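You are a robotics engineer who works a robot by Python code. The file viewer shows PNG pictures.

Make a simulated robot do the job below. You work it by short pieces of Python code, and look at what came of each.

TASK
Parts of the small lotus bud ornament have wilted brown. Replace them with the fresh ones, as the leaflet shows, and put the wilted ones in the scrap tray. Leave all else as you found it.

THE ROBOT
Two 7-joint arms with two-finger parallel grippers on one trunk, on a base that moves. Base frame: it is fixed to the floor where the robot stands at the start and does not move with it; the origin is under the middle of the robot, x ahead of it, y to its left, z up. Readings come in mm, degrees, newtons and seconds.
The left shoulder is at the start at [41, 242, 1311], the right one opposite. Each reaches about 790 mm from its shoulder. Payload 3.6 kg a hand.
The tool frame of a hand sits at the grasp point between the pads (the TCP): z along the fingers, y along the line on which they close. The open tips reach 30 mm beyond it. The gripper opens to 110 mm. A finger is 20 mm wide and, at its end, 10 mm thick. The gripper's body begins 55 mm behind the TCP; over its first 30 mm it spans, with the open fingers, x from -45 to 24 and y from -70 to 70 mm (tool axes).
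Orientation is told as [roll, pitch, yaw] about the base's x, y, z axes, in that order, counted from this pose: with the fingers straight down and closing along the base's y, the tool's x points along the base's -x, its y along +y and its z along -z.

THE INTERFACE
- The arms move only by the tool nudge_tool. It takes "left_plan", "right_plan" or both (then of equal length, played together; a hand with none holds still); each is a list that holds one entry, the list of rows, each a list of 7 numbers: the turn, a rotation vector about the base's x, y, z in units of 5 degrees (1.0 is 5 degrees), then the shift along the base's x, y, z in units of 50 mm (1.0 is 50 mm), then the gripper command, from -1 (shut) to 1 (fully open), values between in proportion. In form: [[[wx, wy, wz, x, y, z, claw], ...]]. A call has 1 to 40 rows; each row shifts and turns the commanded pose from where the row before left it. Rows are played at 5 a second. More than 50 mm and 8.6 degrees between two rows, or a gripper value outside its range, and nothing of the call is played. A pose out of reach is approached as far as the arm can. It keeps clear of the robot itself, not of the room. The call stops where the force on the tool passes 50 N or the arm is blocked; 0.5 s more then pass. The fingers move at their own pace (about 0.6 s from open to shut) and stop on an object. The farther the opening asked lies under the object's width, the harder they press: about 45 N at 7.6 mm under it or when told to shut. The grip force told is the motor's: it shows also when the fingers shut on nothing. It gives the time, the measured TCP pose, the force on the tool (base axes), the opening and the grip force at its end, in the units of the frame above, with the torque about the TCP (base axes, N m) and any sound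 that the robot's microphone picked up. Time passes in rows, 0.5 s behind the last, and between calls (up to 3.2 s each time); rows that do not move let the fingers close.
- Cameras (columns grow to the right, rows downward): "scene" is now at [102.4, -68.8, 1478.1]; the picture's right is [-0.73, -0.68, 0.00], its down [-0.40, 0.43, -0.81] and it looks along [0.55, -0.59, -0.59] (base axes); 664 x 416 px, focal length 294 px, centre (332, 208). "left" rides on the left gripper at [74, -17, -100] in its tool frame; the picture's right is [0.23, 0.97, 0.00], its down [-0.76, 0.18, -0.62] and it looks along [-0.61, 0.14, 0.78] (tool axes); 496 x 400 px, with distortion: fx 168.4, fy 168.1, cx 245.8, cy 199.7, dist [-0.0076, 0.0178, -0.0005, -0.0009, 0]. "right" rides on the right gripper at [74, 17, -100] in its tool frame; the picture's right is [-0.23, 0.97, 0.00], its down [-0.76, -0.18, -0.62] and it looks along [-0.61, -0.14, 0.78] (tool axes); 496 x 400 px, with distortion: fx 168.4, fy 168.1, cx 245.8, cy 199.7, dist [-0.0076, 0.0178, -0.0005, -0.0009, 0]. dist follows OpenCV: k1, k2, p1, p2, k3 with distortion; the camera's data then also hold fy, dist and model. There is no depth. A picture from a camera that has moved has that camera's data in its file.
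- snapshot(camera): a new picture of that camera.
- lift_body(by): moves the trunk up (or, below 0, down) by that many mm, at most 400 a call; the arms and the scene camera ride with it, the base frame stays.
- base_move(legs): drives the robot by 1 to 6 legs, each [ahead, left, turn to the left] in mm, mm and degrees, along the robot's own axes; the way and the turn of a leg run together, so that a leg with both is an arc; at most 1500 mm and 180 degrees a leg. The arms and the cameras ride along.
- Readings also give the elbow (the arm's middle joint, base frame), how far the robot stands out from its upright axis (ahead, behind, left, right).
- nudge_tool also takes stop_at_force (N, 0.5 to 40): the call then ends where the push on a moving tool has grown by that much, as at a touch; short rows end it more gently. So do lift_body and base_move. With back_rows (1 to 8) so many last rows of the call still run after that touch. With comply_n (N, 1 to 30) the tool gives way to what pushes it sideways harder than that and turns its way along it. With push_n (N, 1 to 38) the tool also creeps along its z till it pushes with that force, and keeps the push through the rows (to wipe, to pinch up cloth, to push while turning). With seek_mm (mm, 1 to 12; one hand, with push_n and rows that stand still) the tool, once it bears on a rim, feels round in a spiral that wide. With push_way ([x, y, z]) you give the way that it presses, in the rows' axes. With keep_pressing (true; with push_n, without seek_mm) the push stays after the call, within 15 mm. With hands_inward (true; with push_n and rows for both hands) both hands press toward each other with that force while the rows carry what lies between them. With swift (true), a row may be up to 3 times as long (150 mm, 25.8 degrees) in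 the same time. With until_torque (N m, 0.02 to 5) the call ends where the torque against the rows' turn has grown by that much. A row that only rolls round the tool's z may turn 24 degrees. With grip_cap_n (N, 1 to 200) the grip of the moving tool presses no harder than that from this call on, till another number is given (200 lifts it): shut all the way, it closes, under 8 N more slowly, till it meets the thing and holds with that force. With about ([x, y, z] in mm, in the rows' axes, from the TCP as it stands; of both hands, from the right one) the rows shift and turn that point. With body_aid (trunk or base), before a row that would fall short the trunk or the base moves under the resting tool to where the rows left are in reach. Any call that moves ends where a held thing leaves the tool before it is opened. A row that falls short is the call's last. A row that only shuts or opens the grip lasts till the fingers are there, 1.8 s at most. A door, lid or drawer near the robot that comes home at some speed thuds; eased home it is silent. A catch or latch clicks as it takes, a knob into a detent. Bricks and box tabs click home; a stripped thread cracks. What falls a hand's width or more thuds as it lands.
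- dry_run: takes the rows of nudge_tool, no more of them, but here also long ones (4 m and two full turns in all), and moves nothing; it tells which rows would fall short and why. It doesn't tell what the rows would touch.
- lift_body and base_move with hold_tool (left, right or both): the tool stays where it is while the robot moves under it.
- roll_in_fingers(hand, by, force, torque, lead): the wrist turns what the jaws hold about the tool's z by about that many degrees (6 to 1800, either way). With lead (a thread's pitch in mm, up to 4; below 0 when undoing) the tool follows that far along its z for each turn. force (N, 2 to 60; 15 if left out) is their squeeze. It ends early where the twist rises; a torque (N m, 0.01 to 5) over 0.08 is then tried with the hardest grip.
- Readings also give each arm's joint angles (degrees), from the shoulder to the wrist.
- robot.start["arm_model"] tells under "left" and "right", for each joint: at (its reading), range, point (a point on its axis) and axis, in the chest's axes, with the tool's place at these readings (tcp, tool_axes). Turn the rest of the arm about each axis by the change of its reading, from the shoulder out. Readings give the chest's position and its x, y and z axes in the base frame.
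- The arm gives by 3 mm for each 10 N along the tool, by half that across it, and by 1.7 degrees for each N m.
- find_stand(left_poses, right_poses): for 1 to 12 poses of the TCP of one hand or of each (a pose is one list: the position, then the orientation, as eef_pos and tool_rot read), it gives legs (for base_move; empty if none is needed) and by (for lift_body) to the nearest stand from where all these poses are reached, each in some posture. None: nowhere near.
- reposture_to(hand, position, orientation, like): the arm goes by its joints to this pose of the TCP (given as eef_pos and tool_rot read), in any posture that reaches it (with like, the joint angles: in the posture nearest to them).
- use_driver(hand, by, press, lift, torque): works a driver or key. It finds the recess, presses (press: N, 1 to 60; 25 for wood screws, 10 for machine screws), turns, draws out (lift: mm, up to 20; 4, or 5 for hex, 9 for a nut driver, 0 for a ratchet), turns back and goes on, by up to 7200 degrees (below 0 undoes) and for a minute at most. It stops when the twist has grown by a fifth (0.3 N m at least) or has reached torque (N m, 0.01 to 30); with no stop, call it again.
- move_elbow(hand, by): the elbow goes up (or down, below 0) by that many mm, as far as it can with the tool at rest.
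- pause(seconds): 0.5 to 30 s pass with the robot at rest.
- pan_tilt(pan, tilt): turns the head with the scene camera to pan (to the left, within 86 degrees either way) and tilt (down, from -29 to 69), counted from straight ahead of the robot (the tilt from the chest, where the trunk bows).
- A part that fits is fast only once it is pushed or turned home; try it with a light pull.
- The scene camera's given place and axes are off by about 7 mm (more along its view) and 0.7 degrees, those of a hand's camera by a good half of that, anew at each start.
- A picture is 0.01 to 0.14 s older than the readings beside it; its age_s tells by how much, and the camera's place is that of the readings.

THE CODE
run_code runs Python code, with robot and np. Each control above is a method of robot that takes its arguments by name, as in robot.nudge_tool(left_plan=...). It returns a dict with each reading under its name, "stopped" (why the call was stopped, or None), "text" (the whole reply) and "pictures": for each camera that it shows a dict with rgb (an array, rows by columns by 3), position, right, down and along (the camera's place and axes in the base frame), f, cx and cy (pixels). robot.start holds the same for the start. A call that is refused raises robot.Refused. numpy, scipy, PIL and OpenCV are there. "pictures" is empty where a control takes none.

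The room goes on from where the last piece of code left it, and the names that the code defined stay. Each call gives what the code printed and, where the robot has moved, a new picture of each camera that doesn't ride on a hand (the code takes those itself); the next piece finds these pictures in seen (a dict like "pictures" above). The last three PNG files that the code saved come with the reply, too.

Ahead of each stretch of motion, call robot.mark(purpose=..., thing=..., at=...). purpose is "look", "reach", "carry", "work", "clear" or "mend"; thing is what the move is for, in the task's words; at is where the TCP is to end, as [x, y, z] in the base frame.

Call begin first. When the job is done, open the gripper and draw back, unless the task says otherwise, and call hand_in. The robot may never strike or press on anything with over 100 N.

Request:
begin()

```text
The code runs in /workdir/runs/start0.
time: 0.0
left_eef_pos: [448.8, -32.1, 1324.8]
left_tool_rot: [0.0, 0.1, 0.1]
left_force: [0.5, -0.2, 0.1]
left_wrist_torque: [0.0, 0.01, 0.05]
left_opening: 109.9
left_grasp_force: 0.0
left_joint angles: [125.8, 0.6, -99.2, 66.9, -96.1, 117.1, -154.0]
left_elbow: [308.4, 217.4, 1477.5]
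right_eef_pos: [123.9, -490.3, 1312.6]
right_tool_rot: [-0.1, 0.1, -0.1]
right_force: [-0.1, -0.4, -0.1]
right_wrist_torque: [0.01, 0.0, -0.01]
right_opening: 110.1
right_grasp_force: 0.1
right_joint angles: [119.9, 1.4, 60.8, 126.1, 13.3, 116.3, 5.1]
right_elbow: [313.2, -273.5, 1460.8]
trunk travel left (down, up): [-425.0, 338.0]
robot x, y, heading: [0.0, 0.0, -0.2]
stands out: [505.0, 270.0, 298.0, 560.0]
chest position: [22.0, 0.3, 1311.3]
chest axes: [[0.9982, 0.0, -0.0593], [0.0, 1.0, 0.0002], [0.0593, -0.0002, 0.9982]]
head pan, tilt: [-46.8, 36.1]
at 0 s; pictures: scene
```

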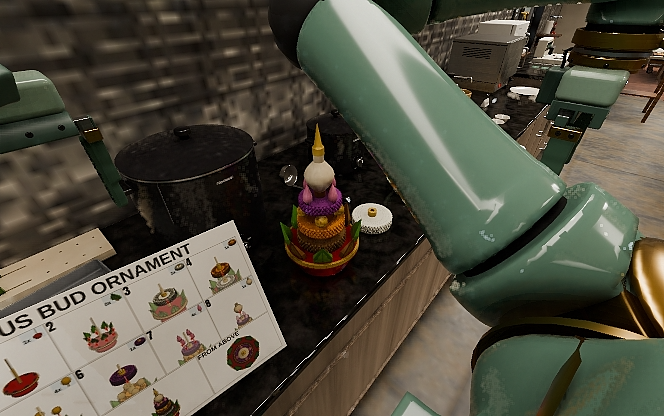

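```python
from PIL import Image
import cv2, json
print(robot.start.keys())
print(robot.start['arm_model'])
def save(p,name,scale=2):
    im=Image.fromarray(p['rgb'])
    if scale!=1: im=im.resize((int(im.width*scale),int(im.height*scale)),Image.LANCZOS)
    im.save(name)
P={}
for c in ['scene','left','right']:
    r=robot.snapshot(camera=c)
    p=r['pictures'][c]; P[c]=p
    print({k:v for k,v in p.items() if k!='rgb'})
    save(p,c+'.png',2)
```

```text
dict_keys(['stopped', 'text', 'time', 'left_eef_pos', 'left_tool_rot', 'left_force', 'left_wrist_torque', 'left_opening', 'left_grasp_force', 'left_joint angles', 'left_elbow', 'right_eef_pos', 'right_tool_rot', 'right_force', 'right_wrist_torque', 'right_opening', 'right_grasp_force', 'right_joint angles', 'right_elbow', 'trunk travel left (down, up)', 'robot x, y, heading', 'stands out', 'chest position', 'chest axes', 'head pan, tilt', 'pictures', 'arm_model'])
{'left': {'at': [125.78, 0.63, -99.19, 66.91, -96.15, 117.08, -154.04], 'range': [[-66.0, 170.0], [-23.0, 147.0], [-147.0, 147.0], [2.0, 144.0], [-164.0, 164.0], [-164.0, 164.0], [-172.0, 172.0]], 'point': [[19.4, 173.9, 0.2], [19.4, 241.9, 0.2], [95.4, 243.0, 54.9], [275.5, 216.6, 179.1], [334.0, 144.9, 206.9], [414.7, -32.1, 229.7], [418.0, -32.1, 174.8]], 'axis': [[0.0, -1.0, 0.0002], [-0.585, 0.0001, 0.8111], [-0.811, -0.0111, -0.5849], [0.576, 0.1596, -0.8017], [-0.4121, 0.9037, -0.1162], [0.3482, 0.7793, 0.521], [-0.0587, 0.0007, 0.9983]], 'slides': [False, False, False, False, False, False, False], 'tcp': [425.9, -32.2, 40.0], 'tool_axes': [[-0.9983, -0.0011, -0.0587], [-0.0011, 1.0, -0.0007], [0.0587, -0.0007, -0.9983]]}, 'right': {'at': [119.89, 1.41, 60.81, 126.09, 13.32, 116.27, 5.06], 'range': [[-66.0, 170.0], [-23.0, 147.0], [-147.0, 147.0], [2.0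, 144.0], [-164.0, 164.0], [-164.0, 164.0], [-172.0, 172.0]], 'point': [[19.4, -173.5, 0.3], [19.4, -241.5, 0.3], [100.5, -243.8, 46.9], [282.2, -274.6, 167.9], [231.5, -353.8, 190.3], [90.1, -489.1, 198.0], [93.4, -489.2, 143.1]], 'axis': [[0.0, -1.0, 0.0002], [0.4987, -0.0001, -0.8668], [0.8665, -0.0246, 0.4986], [0.4249, -0.4877, -0.7626], [-0.7221, -0.6907, 0.0394], [0.1058, -0.8629, -0.4941], [0.0593, -0.0007, -0.9982]], 'slides': [False, False, False, False, False, False, False], 'tcp': [101.4, -489.3, 8.4], 'tool_axes': [[-0.9982, 0.0002, -0.0593], [0.0002, 1.0, -0.0007], [0.0593, -0.0007, -0.9982]]}}
{'position': array([ 102.4,  -68.8, 1478.1]), 'right': array([-7.289e-01, -6.846e-01,  2.000e-04]), 'down': array([-0.4035,  0.4293, -0.808 ]), 'along': array([ 0.5531, -0.589 , -0.5892]), 'f': 293.9, 'cx': 332.0, 'cy': 208.0, 'age_s': 0.02}
{'position': array([ 375.8,  -50.2, 1424.2]), 'right': array([-2.282e-01,  9.736e-01, -3.000e-04]), 'down': array([0.763 , 0.1791, 0.6211]), 'along': array([ 0.6047,  0.1415, -0.7837]), 'f': 168.4, 'cx': 245.8, 'cy': 199.7, 'fy': 168.1, 'dist': array([-0.0076,  0.0178, -0.0005, -0.0009,  0.    ]), 'model': 'radial', 'age_s': 0.017}
{'position': array([  51.2, -471.6, 1413.7]), 'right': array([ 2.276e-01,  9.737e-01, -9.000e-04]), 'down': array([ 0.7619, -0.1776,  0.6229]), 'along': array([ 0.6064, -0.1424, -0.7823]), 'f': 168.4, 'cx': 245.8, 'cy': 199.7, 'fy': 168.1, 'dist': array([-0.0076,  0.0178, -0.0005, -0.0009,  0.    ]), 'model': 'radial', 'age_s': 0.025}
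at 0 s; pictures: scene.png, left.png, right.png
```

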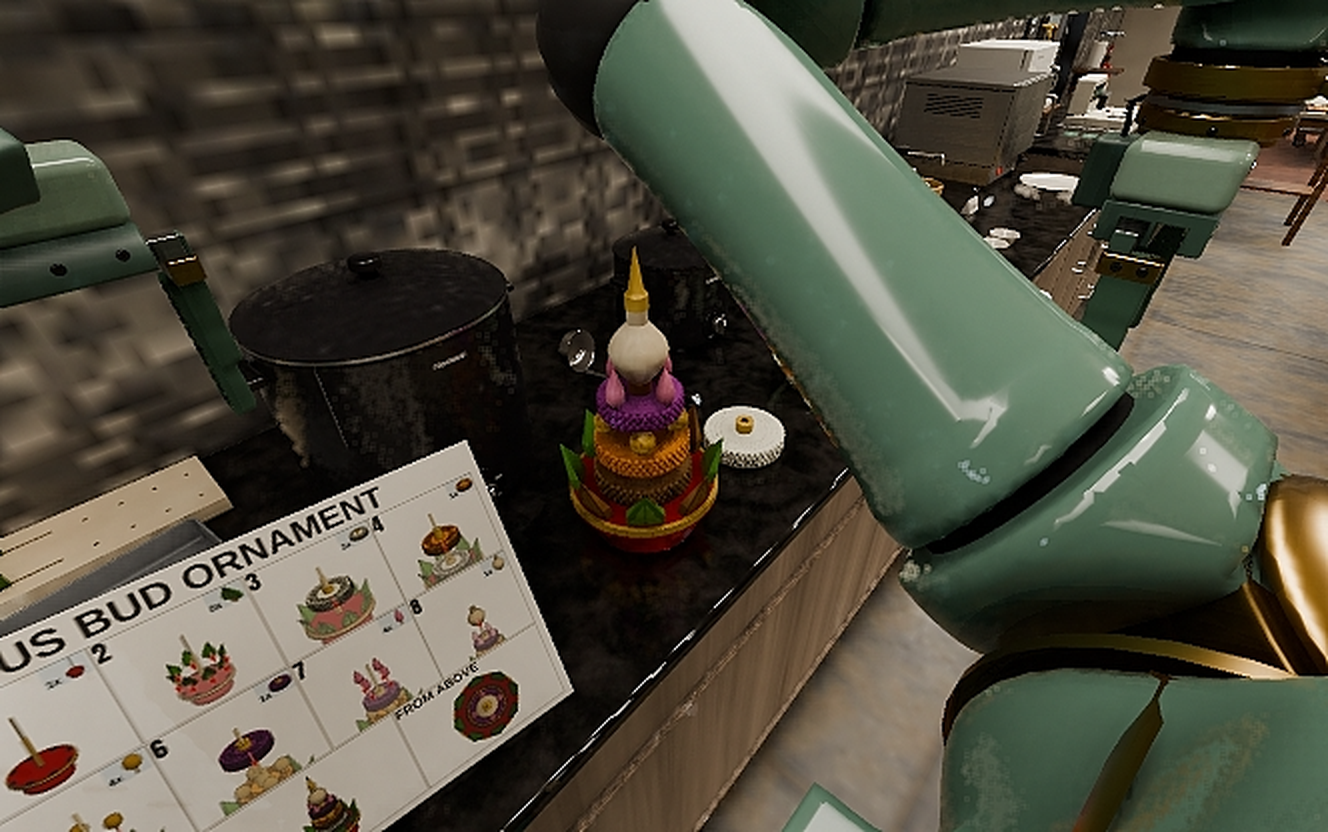

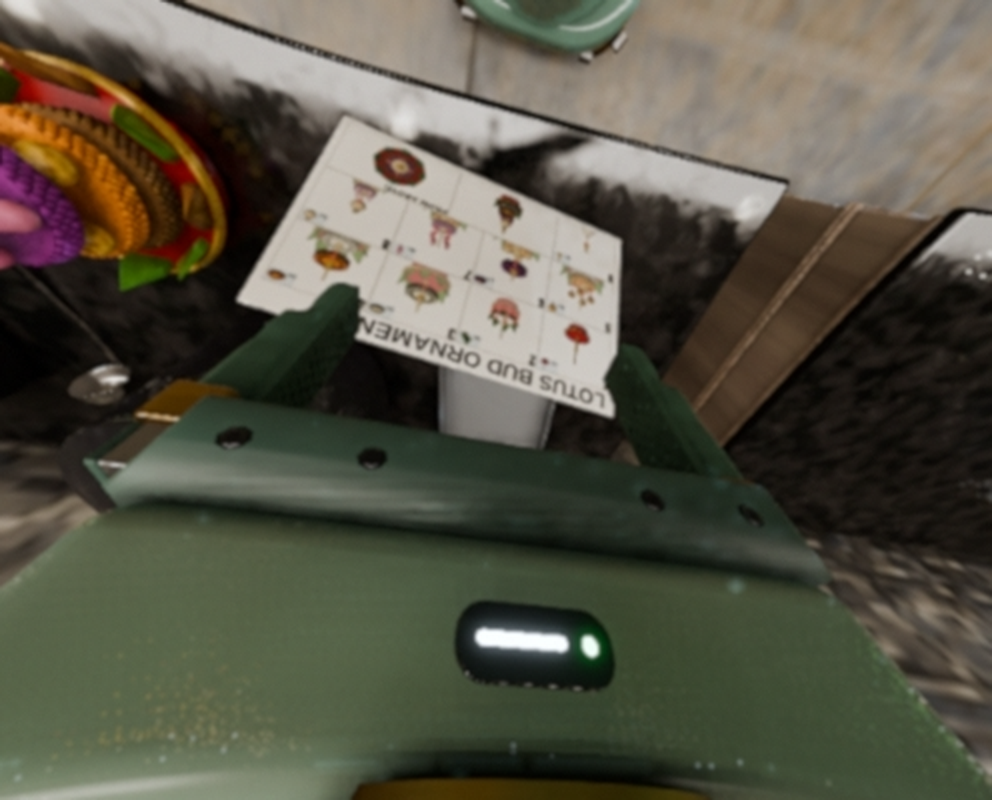

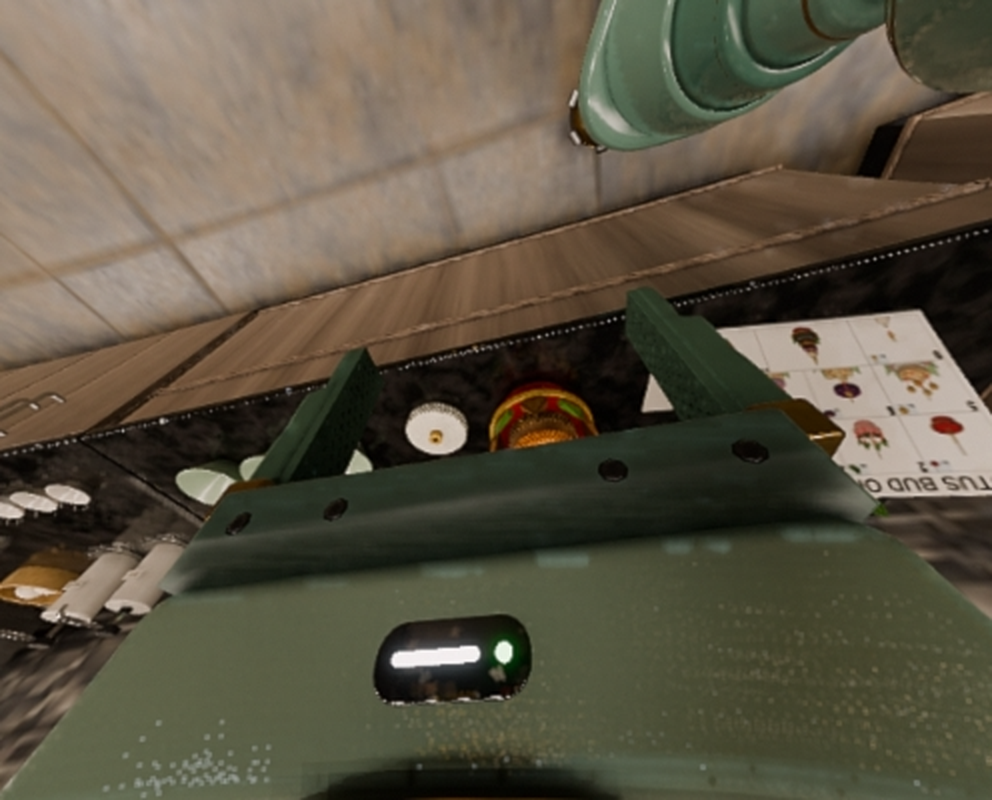

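```python
def crop(p,box,name,scale=6):
    im=Image.fromarray(p['rgb']).crop(box)
    im=im.resize((int(im.width*scale),int(im.height*scale)),Image.BICUBIC); im.save(name)
S0=P['scene']; L0=P['left']; R0=P['right']
crop(S0,(260,110,410,290),'a.png',6)
robot.mark(purpose='look',thing='leaflet',at=[448.8,-32.1,1324.8])
r=robot.pan_tilt(pan=5,tilt=42)
print(r['text'])
S1=robot.snapshot(camera='scene')['pictures']['scene']
save(S1,'b.png',2)
```

```text
time: 1.6
left_eef_pos: [448.8, -32.1, 1324.8]
left_tool_rot: [0.0, 0.1, 0.1]
left_force: [-0.4, 0.5, -0.7]
left_wrist_torque: [-0.01, -0.01, 0.03]
left_opening: 109.9
left_grasp_force: 0.1
left_joint angles: [125.8, 0.6, -99.2, 66.9, -96.1, 117.1, -154.0]
left_elbow: [308.4, 217.4, 1477.5]
right_eef_pos: [123.9, -490.3, 1312.6]
right_tool_rot: [-0.1, 0.1, -0.1]
right_force: [-0.5, -0.3, 0.2]
right_wrist_torque: [0.01, -0.04, 0.0]
right_opening: 110.1
right_grasp_force: 0.1
right_joint angles: [119.9, 1.4, 60.8, 126.1, 13.3, 116.3, 5.1]
right_elbow: [313.2, -273.5, 1460.8]
trunk travel left (down, up): [-425.0, 338.0]
robot x, y, heading: [0.0, 0.0, -0.2]
stands out: [505.0, 270.0, 298.0, 560.0]
chest position: [22.0, 0.3, 1311.3]
chest axes: [[0.9982, 0.0, -0.0593], [0.0, 1.0, 0.0002], [0.0593, -0.0002, 0.9982]]
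head pan, tilt: [5.0, 42.0]
at 2 s; pictures: scene, a.png, b.png
```

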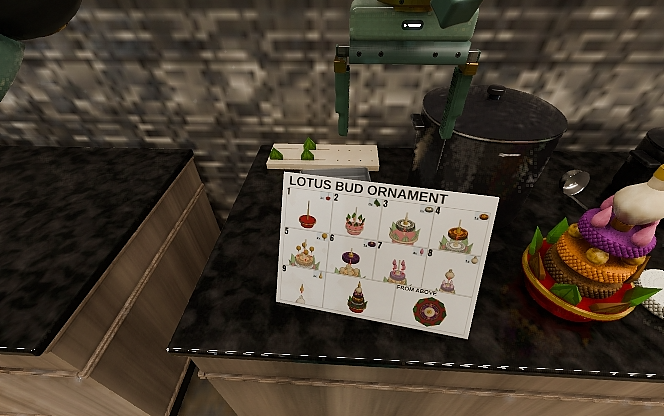

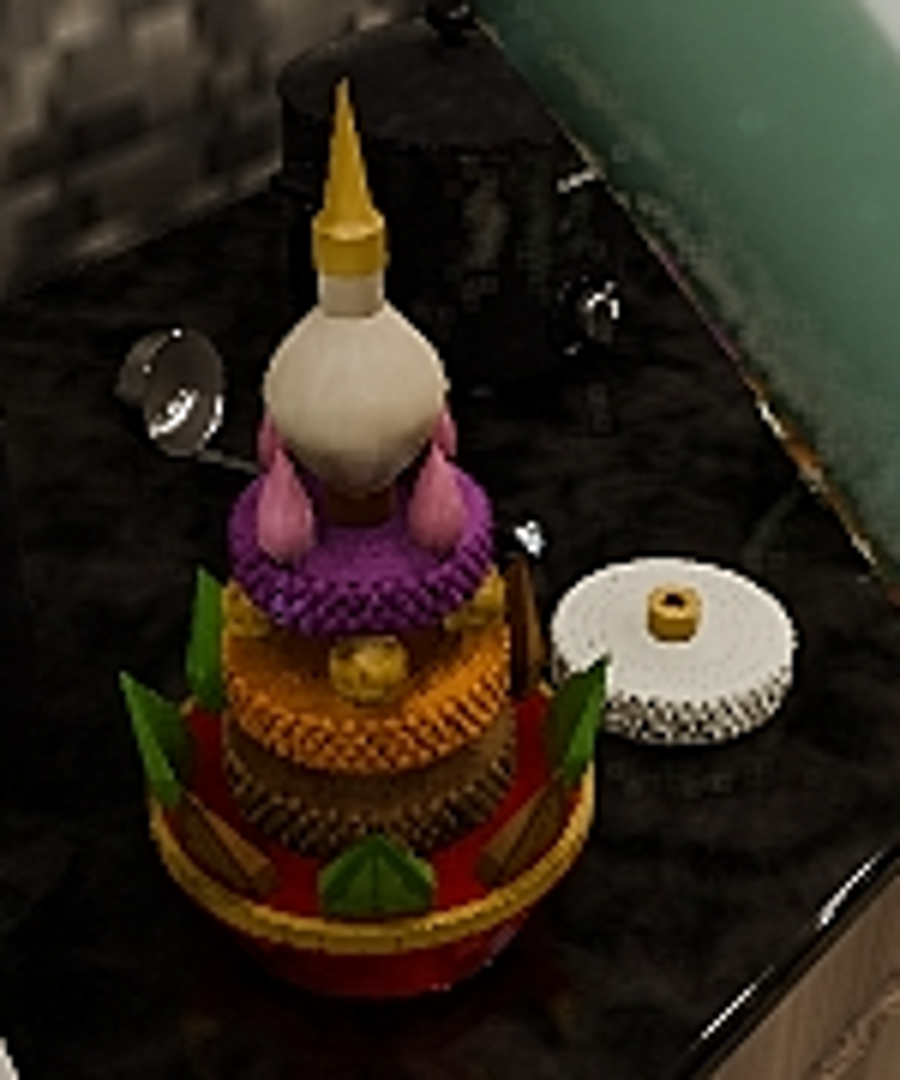

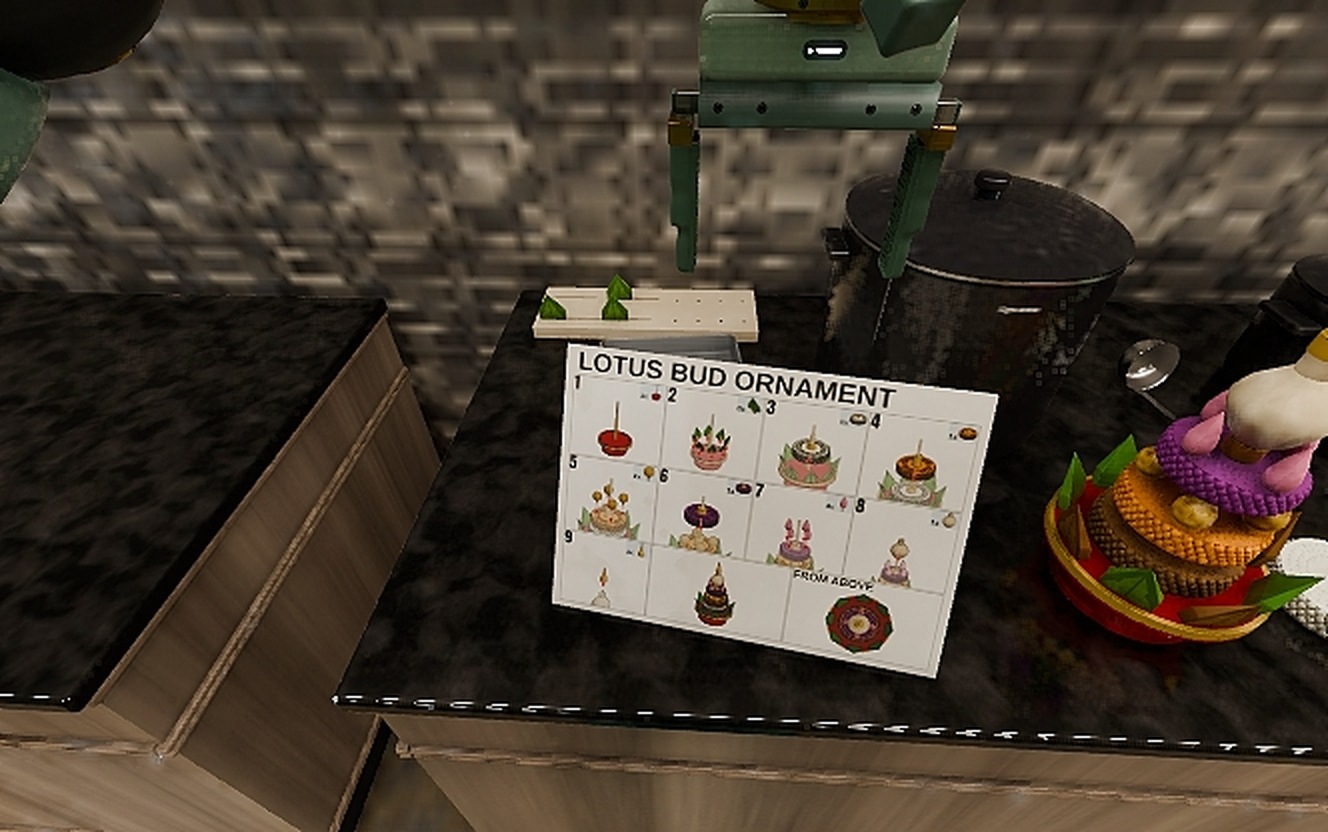

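```python
def multi(cam,n=6):
    ps=[robot.snapshot(camera=cam)['pictures'][cam] for _ in range(n)]
    p=dict(ps[-1]); p['rgb']=np.mean([q['rgb'].astype(float) for q in ps],0).round().astype(np.uint8); return p
S1=multi('scene')
print({k:v for k,v in S1.items() if k!='rgb'})
crop(S1,(270,165,505,345),'a.png',6)
crop(S1,(255,125,395,190),'b.png',9)
crop(S1,(510,150,664,330),'c.png',6)
```

```text
{'position': array([ 127.4,    7.5, 1468.6]), 'right': array([ 8.650e-02, -9.962e-01, -2.000e-04]), 'down': array([-0.6666, -0.0578, -0.7431]), 'along': array([ 0.7403,  0.0644, -0.6691]), 'f': 293.9, 'cx': 332.0, 'cy': 208.0, 'age_s': 0.012}
at 2 s; pictures: a.png, b.png, c.png
```

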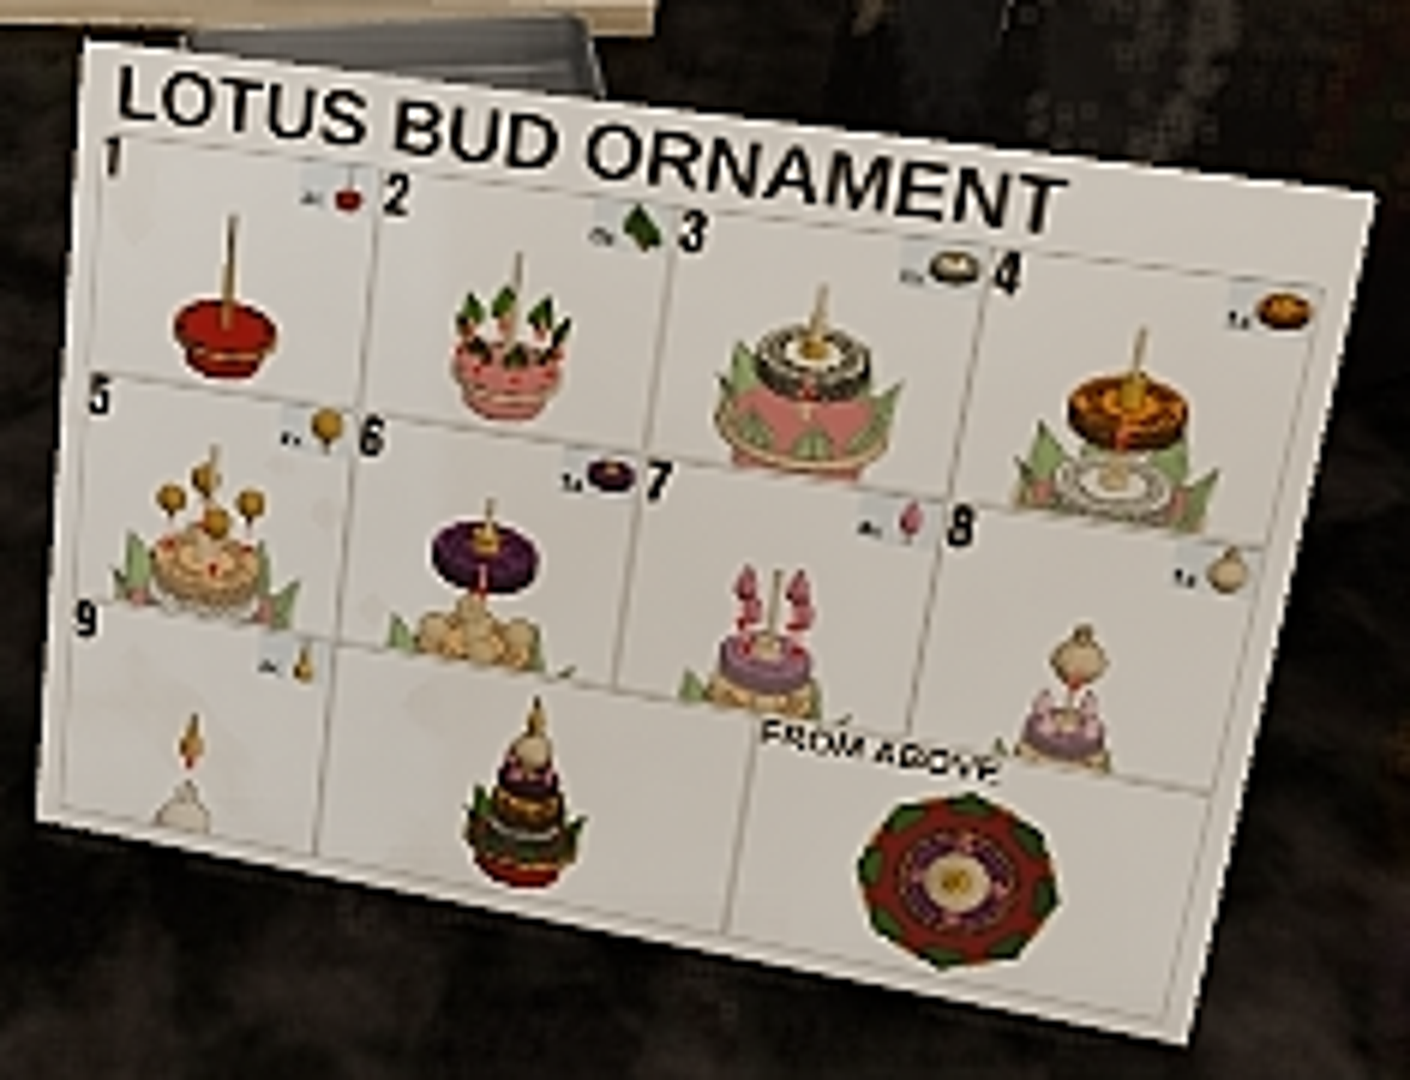

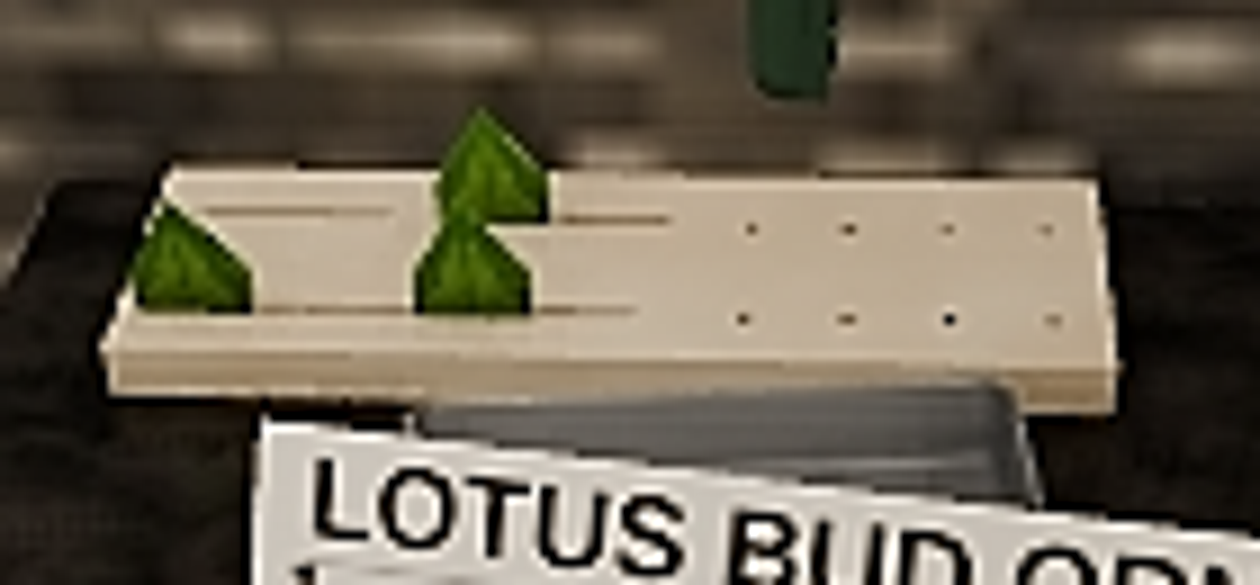

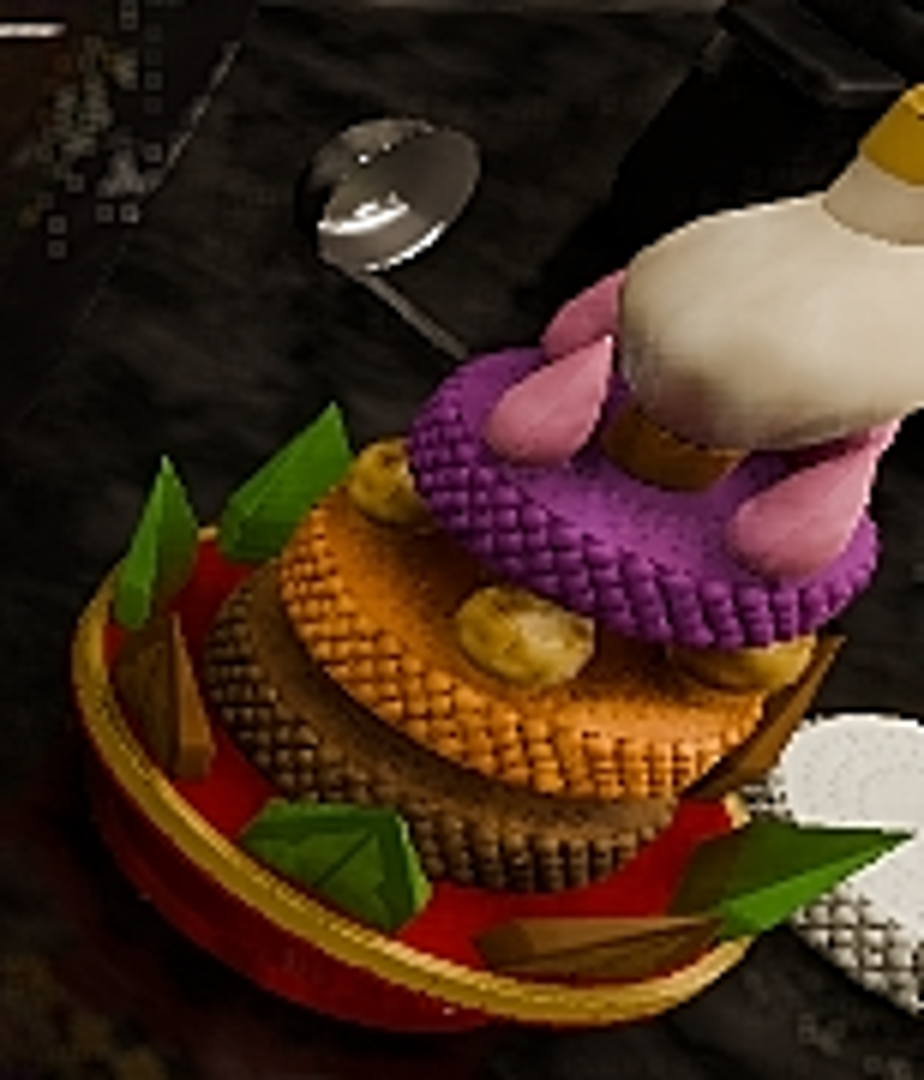

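```python
from scipy.spatial.transform import Rotation as Rot
from scipy.optimize import least_squares
np.set_printoptions(precision=2,suppress=True,linewidth=160)
def Kof(p): return np.array([[p['f'],0,p['cx']],[0,p.get('fy',p['f']),p['cy']],[0,0,1.]])
def Rof(p):
    M=np.array([p['right'],p['down'],p['along']],float)
    u,s,vt=np.linalg.svd(M); return u@vt
def ray(p,u,v):
    d=np.array(p.get('dist',np.zeros(5)),float)
    x=cv2.undistortPoints(np.array([[[u,v]]],float),Kof(p),d)[0,0]
    w=Rof(p).T@np.array([x[0],x[1],1]); return np.array(p['position'],float),w/np.linalg.norm(w)
def proj(p,X):
    X=np.atleast_2d(np.array(X,float)); Y=(X-p['position'])@Rof(p).T
    d=np.array(p.get('dist',np.zeros(5)),float)
    x=Y[:,0]/Y[:,2]; y=Y[:,1]/Y[:,2]; r2=x*x+y*y
    k=1+d[0]*r2+d[1]*r2*r2
    xd=x*k+2*d[2]*x*y+d[3]*(r2+2*x*x); yd=y*k+d[2]*(r2+2*y*y)+2*d[3]*x*y
    K=Kof(p)
    return np.stack([K[0,0]*xd+K[0,2],K[1,1]*yd+K[1,2]],1)
def tri(obs):
    A=np.zeros((3,3));b=np.zeros(3)
    for p,u,v in obs:
        o,d=ray(p,u,v); M=np.eye(3)-np.outer(d,d); A+=M;b+=M@o
    X=np.linalg.solve(A,b)
    return X,[ (proj(p,X)[0]-[u,v]).round(1).tolist() for p,u,v in obs]
def onz(p,u,v,z):
    o,d=ray(p,u,v); return o+d*(z-o[2])/d[2]
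print('white hub',tri([(S0,372.3,210.2),(R0,217.5,219)]))
print('leaflet BR',tri([(S0,286.5,345.5),(S1,468.3,339),(L0,172.5,57.5)]))
print('leaflet TR',tri([(S0,233.5,220.5),(S1,499,197),(L0,119,150),(R0,321,205.5)]))
print('leaflet TL',tri([(S1,284,171.7),(L0,307.5,208)]))
print('leaflet BL',tri([(S1,276,301.5),(L0,310.5,119.5),(R0,459,155)]))
print('leaf tip',tri([(S0,280.3,222),(S1,537.5,226),(L0,60,145)]))
crop(R0,(180,170,330,240),'a.png',8)
crop(L0,(0,0,160,220),'b.png',5)
```

```text
white hub (array([ 518.64, -703.17,  916.83]), [[0.8, 2.0], [-0.0, 1.6]])
leaflet BR (array([ 402.54, -236.78,  882.73]), [[-4.1, -0.1], [-0.9, 3.8], [-3.9, -1.0]])
leaflet TR (array([ 565.84, -290.53, 1051.67]), [[12.8, 16.2], [1.4, 28.5], [0.9, -9.0], [11.5, 33.8]])
leaflet TL (array([ 585.4 ,  140.23, 1141.63]), [[-0.0, -0.0], [-0.0, -0.0]])
leaflet BL (array([455.48, 165.33, 872.6 ]), [[-2.0, 3.5], [-1.6, 0.2], [0.6, 2.0]])
leaf tip (array([ 606.51, -408.58, 1022.19]), [[-1.3, -6.5], [8.4, -0.9], [15.7, -3.6]])
at 2 s; pictures: a.png, b.png
```

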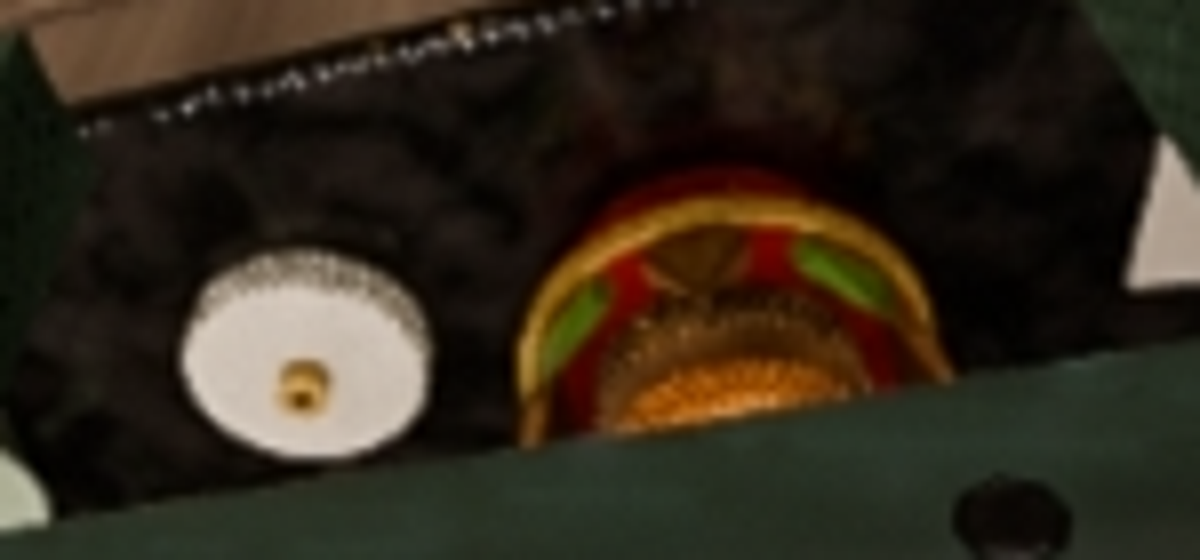

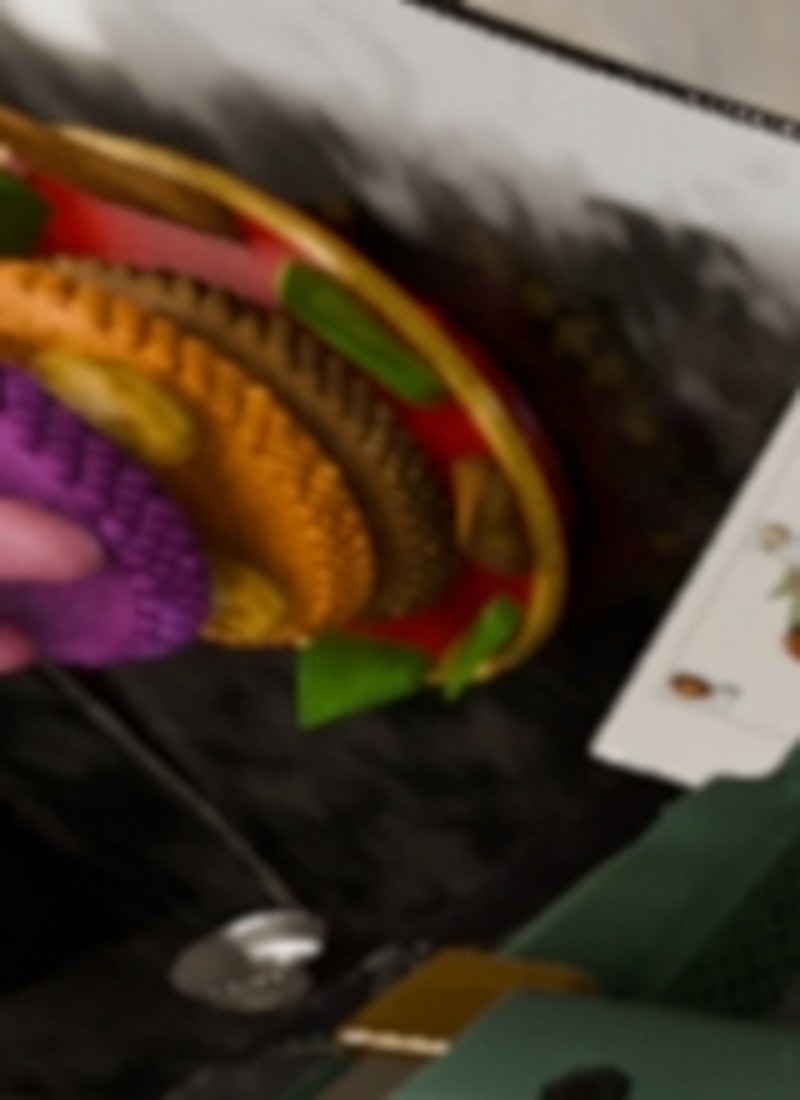

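```python
print('leaflet BR',tri([(S0,286.5,345.5),(S1,468.3,339),(L0,172.5,57.5),(R0,321,205.7)]))
print('leaflet TR',tri([(S0,233.5,220.5),(S1,499,197),(L0,118,150)]))
print('leaf tip A',tri([(S0,280.3,222),(S1,537.5,226),(L0,90,140)]))
print('leaf tip B',tri([(S0,293.3,204.2),(S1,565.5,217),(L0,60,145)]))
print('counter corner',tri([(S1,166.5,350),(L0,393,90.5)]))
print('ladle',tri([(S0,288.7,174.5),(S1,575.5,182),(L0,49.5,192)]))
for z in (860,875,890):
    print(z)
    for n,(u,v) in dict(edgeL=(166.5,350),edgeR=(660,375),backL=(261,145.5),rackFL=(267,168.7),rackFR=(379,171),trayBL=(301,170.5),trayBR=(367,168)).items():
        print(' ',n,onz(S1,u,v,z+(30 if 'tray' in n else 0)))
    for n,(u,v) in dict(edge1=(251,415),edge2=(424,235),edge3=(547,106)).items():
        print(' ',n,onz(S0,u,v,z))
crop(S0,(0,200,140,330),'a.png',8)
crop(L0,(200,170,330,240),'b.png',8)
```

```text
leaflet BR (array([ 418.3 , -247.3 ,  920.21]), [[-6.7, -18.4], [8.7, -12.4], [-14.0, 5.6], [12.9, -25.7]])
leaflet TR (array([ 549.66, -256.5 , 1126.06]), [[-4.2, -0.3], [0.8, 4.5], [-3.7, 0.8]])
leaf tip A (array([ 609.77, -402.08, 1002.7 ]), [[-3.3, 0.1], [0.3, 4.1], [-4.2, 0.6]])
leaf tip B (array([ 639.99, -473.02, 1006.92]), [[-2.9, 0.3], [0.4, 4.0], [-4.8, 0.9]])
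counter corner (array([338.75, 349.18, 880.33]), [[0.1, 0.1], [0.1, 0.0]])
ladle (array([ 896.4 , -664.58,  923.92]), [[-1.7, -0.3], [-0.5, 3.2], [-3.2, 1.1]])
860
  edgeL [346.15 361.2  860.  ]
  edgeR [ 382.81 -594.78  860.  ]
  backL [1152.97  385.44  860.  ]
  rackFL [993.04 319.92 860.  ]
  rackFR [1013.54  -85.16  860.  ]
  trayBL [949.79 185.69 890.  ]
  trayBR [984.45 -39.73 890.  ]
  edge1 [ 353.08 -121.07  860.  ]
  edge2 [ 370.62 -780.59  860.  ]
  edge3 [  422.69 -2550.05   860.  ]
875
  edgeL [340.76 352.49 875.  ]
  edgeR [ 376.51 -579.93  875.  ]
  backL [1127.69  376.12  875.  ]
  rackFL [971.7  312.22 875.  ]
  rackFR [991.7  -82.87 875.  ]
  trayBL [928.47 181.07 905.  ]
  trayBR [962.23 -38.51 905.  ]
  edge1 [ 347.  -119.8  875. ]
  edge2 [ 364.11 -763.31  875.  ]
  edge3 [  414.92 -2489.84   875.  ]
890
  edgeL [335.37 343.77 890.  ]
  edgeR [ 370.22 -565.09  890.  ]
  backL [1102.42  366.81  890.  ]
  rackFL [950.37 304.52 890.  ]
  rackFR [969.86 -80.59 890.  ]
  trayBL [907.15 176.45 920.  ]
  trayBR [940.02 -37.28 920.  ]
  edge1 [ 340.92 -118.53  890.  ]
  edge2 [ 357.61 -746.04  890.  ]
  edge3 [  407.15 -2429.62   890.  ]
at 2 s; pictures: a.png, b.png
```

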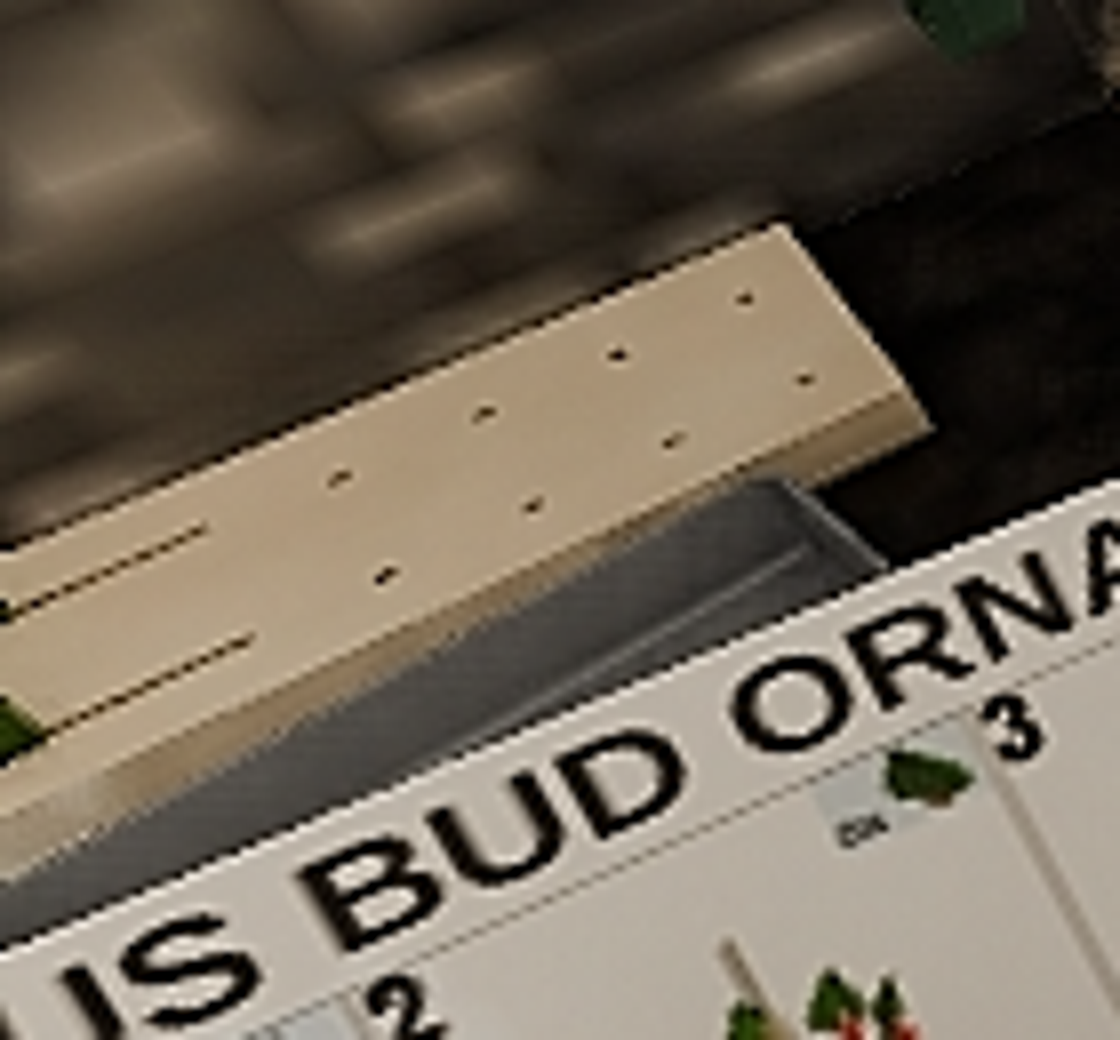

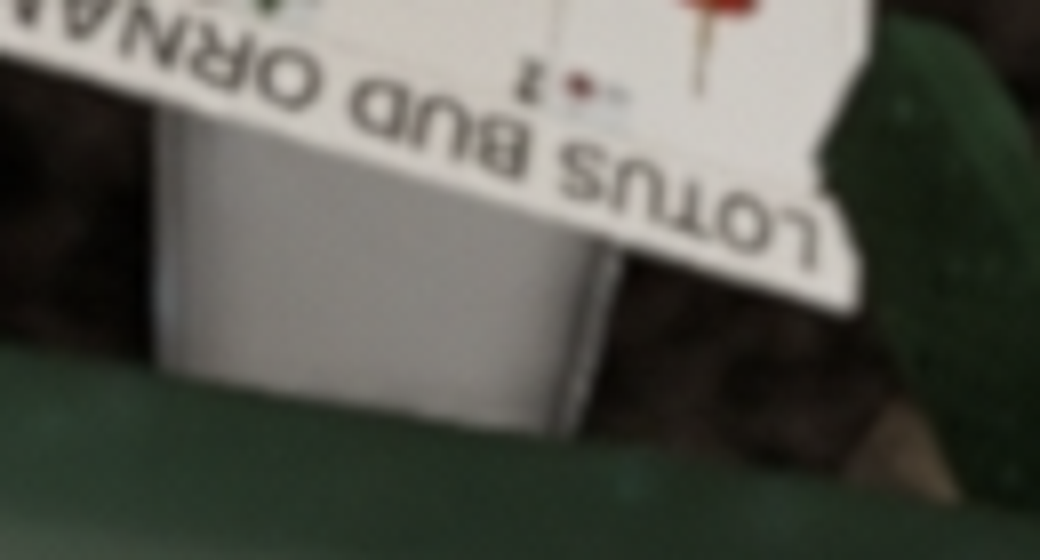

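```python
def circ(c,r,z,n=180):
    a=np.linspace(0,2*np.pi,n); return np.stack([c[0]+r*np.cos(a),c[1]+r*np.sin(a),np.full(n,z)],1)
def fitcirc(obs,x0):
    def f(x):
        res=[]
        for p,pts in obs:
            q=proj(p,circ(x[:2],x[2],x[3],1440))
            for u in pts: res.append(np.min(np.linalg.norm(q-u,axis=1)))
        return res
    s=least_squares(f,x0,diff_step=1e-3,x_scale=1); return s.x,np.round(s.fun,1)
def cv(box,sc,pts): return [(box[0]+x/sc-0.5,box[1]+y/sc-0.5) for x,y in pts]
o0=cv((260,110),6,[(157,810),(175,870),(230,910),(300,930),(375,937),(460,925),(540,885),(580,830),(590,780)])
o1=cv((510,150),6,[(100,610),(88,665),(120,760),(200,840),(300,905),(420,965),(520,995),(620,1000),(700,980)])
oL=cv((0,0),5,[(100,135),(200,175),(300,235),(400,320),(480,410),(540,520),(550,590),(520,655)])
oR=cv((180,170),8,[(525,390),(560,300),(640,235),(740,207),(850,245),(920,320)])
print(fitcirc([(S0,o0),(S1,o1),(L0,oL),(R0,oR)],[550,-480,100,940]))
print(fitcirc([(S0,o0),(S1,o1),(R0,oR)],[550,-480,100,940]))
print(fitcirc([(L0,oL),(R0,oR)],[550,-480,100,940]))
for pos in ([1010,170,960],[1080,170,960],[1010,280,960]):
  for rot in ([0,0,0],[0,-30,0],[0,-60,0],[0,-45,90]):
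    try: print(pos,rot,{k:v for k,v in robot.find_stand(left_poses=[pos+rot]).items() if k in('legs','by','text')})
    except Exception as e: print(pos,rot,e)
```

```text
(array([ 537.7 , -477.74,  100.91,  943.56]), array([4.7, 1.7, 0.9, 0.6, 0.3, 1.6, 2.7, 2.5, 2.3, 0.4, 0.5, 0.5, 2.4, 4.2, 4.6, 4.8, 5.4, 4.9, 2.1, 2.6, 2.9, 2.9, 3.4, 3.8, 3.4, 1. , 1.8, 2.9, 4. , 4.4,
       1.2, 1.8]))
(array([ 548.96, -490.37,  100.61,  929.4 ]), array([2.9, 0. , 0.6, 0.7, 1.5, 2.6, 3.6, 3.3, 2.9, 0.9, 0.7, 0.6, 1.4, 3.2, 3.5, 3.4, 3.7, 2.6, 0.5, 1.2, 3.4, 4.9, 3.1, 1.8]))
(array([ 538.54, -484.61,  102.51,  923.25]), array([0.7, 0.1, 0.3, 0.7, 0.3, 0.5, 0.6, 0.1, 0.1, 0.9, 0.1, 1. , 0.9, 0.9]))
[1010, 170, 960] [0, 0, 0] {'text': 'legs: None\nby: None', 'legs': None, 'by': None}
[1010, 170, 960] [0, -30, 0] {'text': 'legs: None\nby: None', 'legs': None, 'by': None}
[1010, 170, 960] [0, -60, 0] {'text': 'legs: [[75.0, 150.0, 0.0], [0.0, 0.0, -60.0]]\nby: -300.0', 'legs': [[75.0, 150.0, 0.0], [0.0, 0.0, -60.0]], 'by': -300.0}
[1010, 170, 960] [0, -45, 90] {'text': 'legs: None\nby: None', 'legs': None, 'by': None}
[1080, 170, 960] [0, 0, 0] {'text': 'legs: None\nby: None', 'legs': None, 'by': None}
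[1080, 170, 960] [0, -30, 0] {'text': 'legs: None\nby: None', 'legs': None, 'by': None}
[1080, 170, 960] [0, -60, 0] {'text': 'legs: [[75.0, 150.0, 0.0], [0.0, 0.0, -60.0]]\nby: -300.0', 'legs': [[75.0, 150.0, 0.0], [0.0, 0.0, -60.0]], 'by': -300.0}
[1080, 170, 960] [0, -45, 90] {'text': 'legs: None\nby: None', 'legs': None, 'by': None}
[1010, 280, 960] [0, 0, 0] {'text': 'legs: None\nby: None', 'legs': None, 'by': None}
[1010, 280, 960] [0, -30, 0] {'text': 'legs: None\nby: None', 'legs': None, 'by': None}
[1010, 280, 960] [0, -60, 0] {'text': 'legs: [[75.0, 225.0, 0.0], [0.0, 0.0, -60.0]]\nby: -300.0', 'legs': [[75.0, 225.0, 0.0], [0.0, 0.0, -60.0]], 'by': -300.0}
[1010, 280, 960] [0, -45, 90] {'text': 'legs: None\nby: None', 'legs': None, 'by': None}
at 2 s; pictures: scene
```

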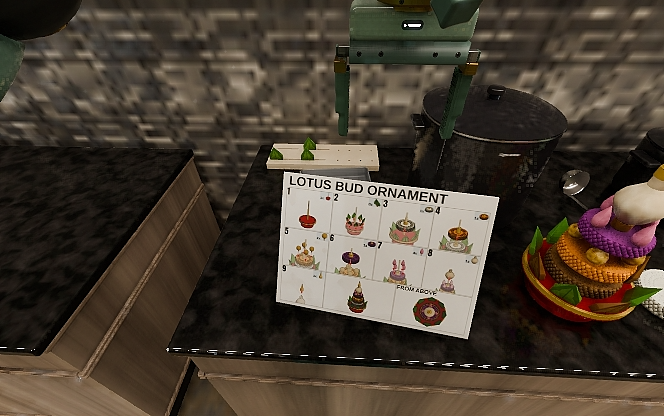

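```python
print(onz(S0,317.3,122.7,1260))
robot.mark(purpose='reach',thing='lotus bud ornament',at=[449,-450,1325])
r=robot.base_move(legs=[[0,-420,0]])
print(r['text'])
r=robot.pan_tilt(pan=-15,tilt=42)
S2=multi('scene');L2=multi('left');R2=multi('right')
st2=r
save(S2,'a.png',2);save(L2,'b.png',2.5);save(R2,'c.png',2.5)
```

```text
[ 536.93 -486.56 1260.  ]
time: 5.0
left_eef_pos: [450.5, -450.0, 1325.8]
left_tool_rot: [0.0, 0.1, 0.1]
left_force: [-0.4, 0.2, -0.7]
left_wrist_torque: [-0.03, 0.02, -0.01]
left_opening: 109.9
left_grasp_force: 0.1
left_joint angles: [125.8, 0.6, -99.3, 66.8, -96.1, 117.2, -154.2]
left_elbow: [306.8, -200.4, 1477.2]
right_eef_pos: [125.0, -906.9, 1314.2]
right_tool_rot: [-0.1, 0.1, -0.1]
right_force: [0.3, -0.2, 0.3]
right_wrist_torque: [0.0, 0.04, -0.01]
right_opening: 110.1
right_grasp_force: 0.1
right_joint angles: [119.9, 1.4, 60.8, 126.1, 13.3, 116.3, 5.1]
right_elbow: [314.4, -690.9, 1461.4]
trunk travel left (down, up): [-425.0, 338.0]
robot x, y, heading: [1.5, -419.1, 0.1]
stands out: [506.0, 270.0, 298.0, 559.0]
chest position: [21.2, -417.4, 1311.2]
chest axes: [[0.9982, 0.0001, -0.0593], [-0.0001, 1.0, -0.0003], [0.0593, 0.0003, 0.9982]]
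head pan, tilt: [5.0, 42.0]
at 6 s; pictures: scene, a.png, b.png, c.png
```

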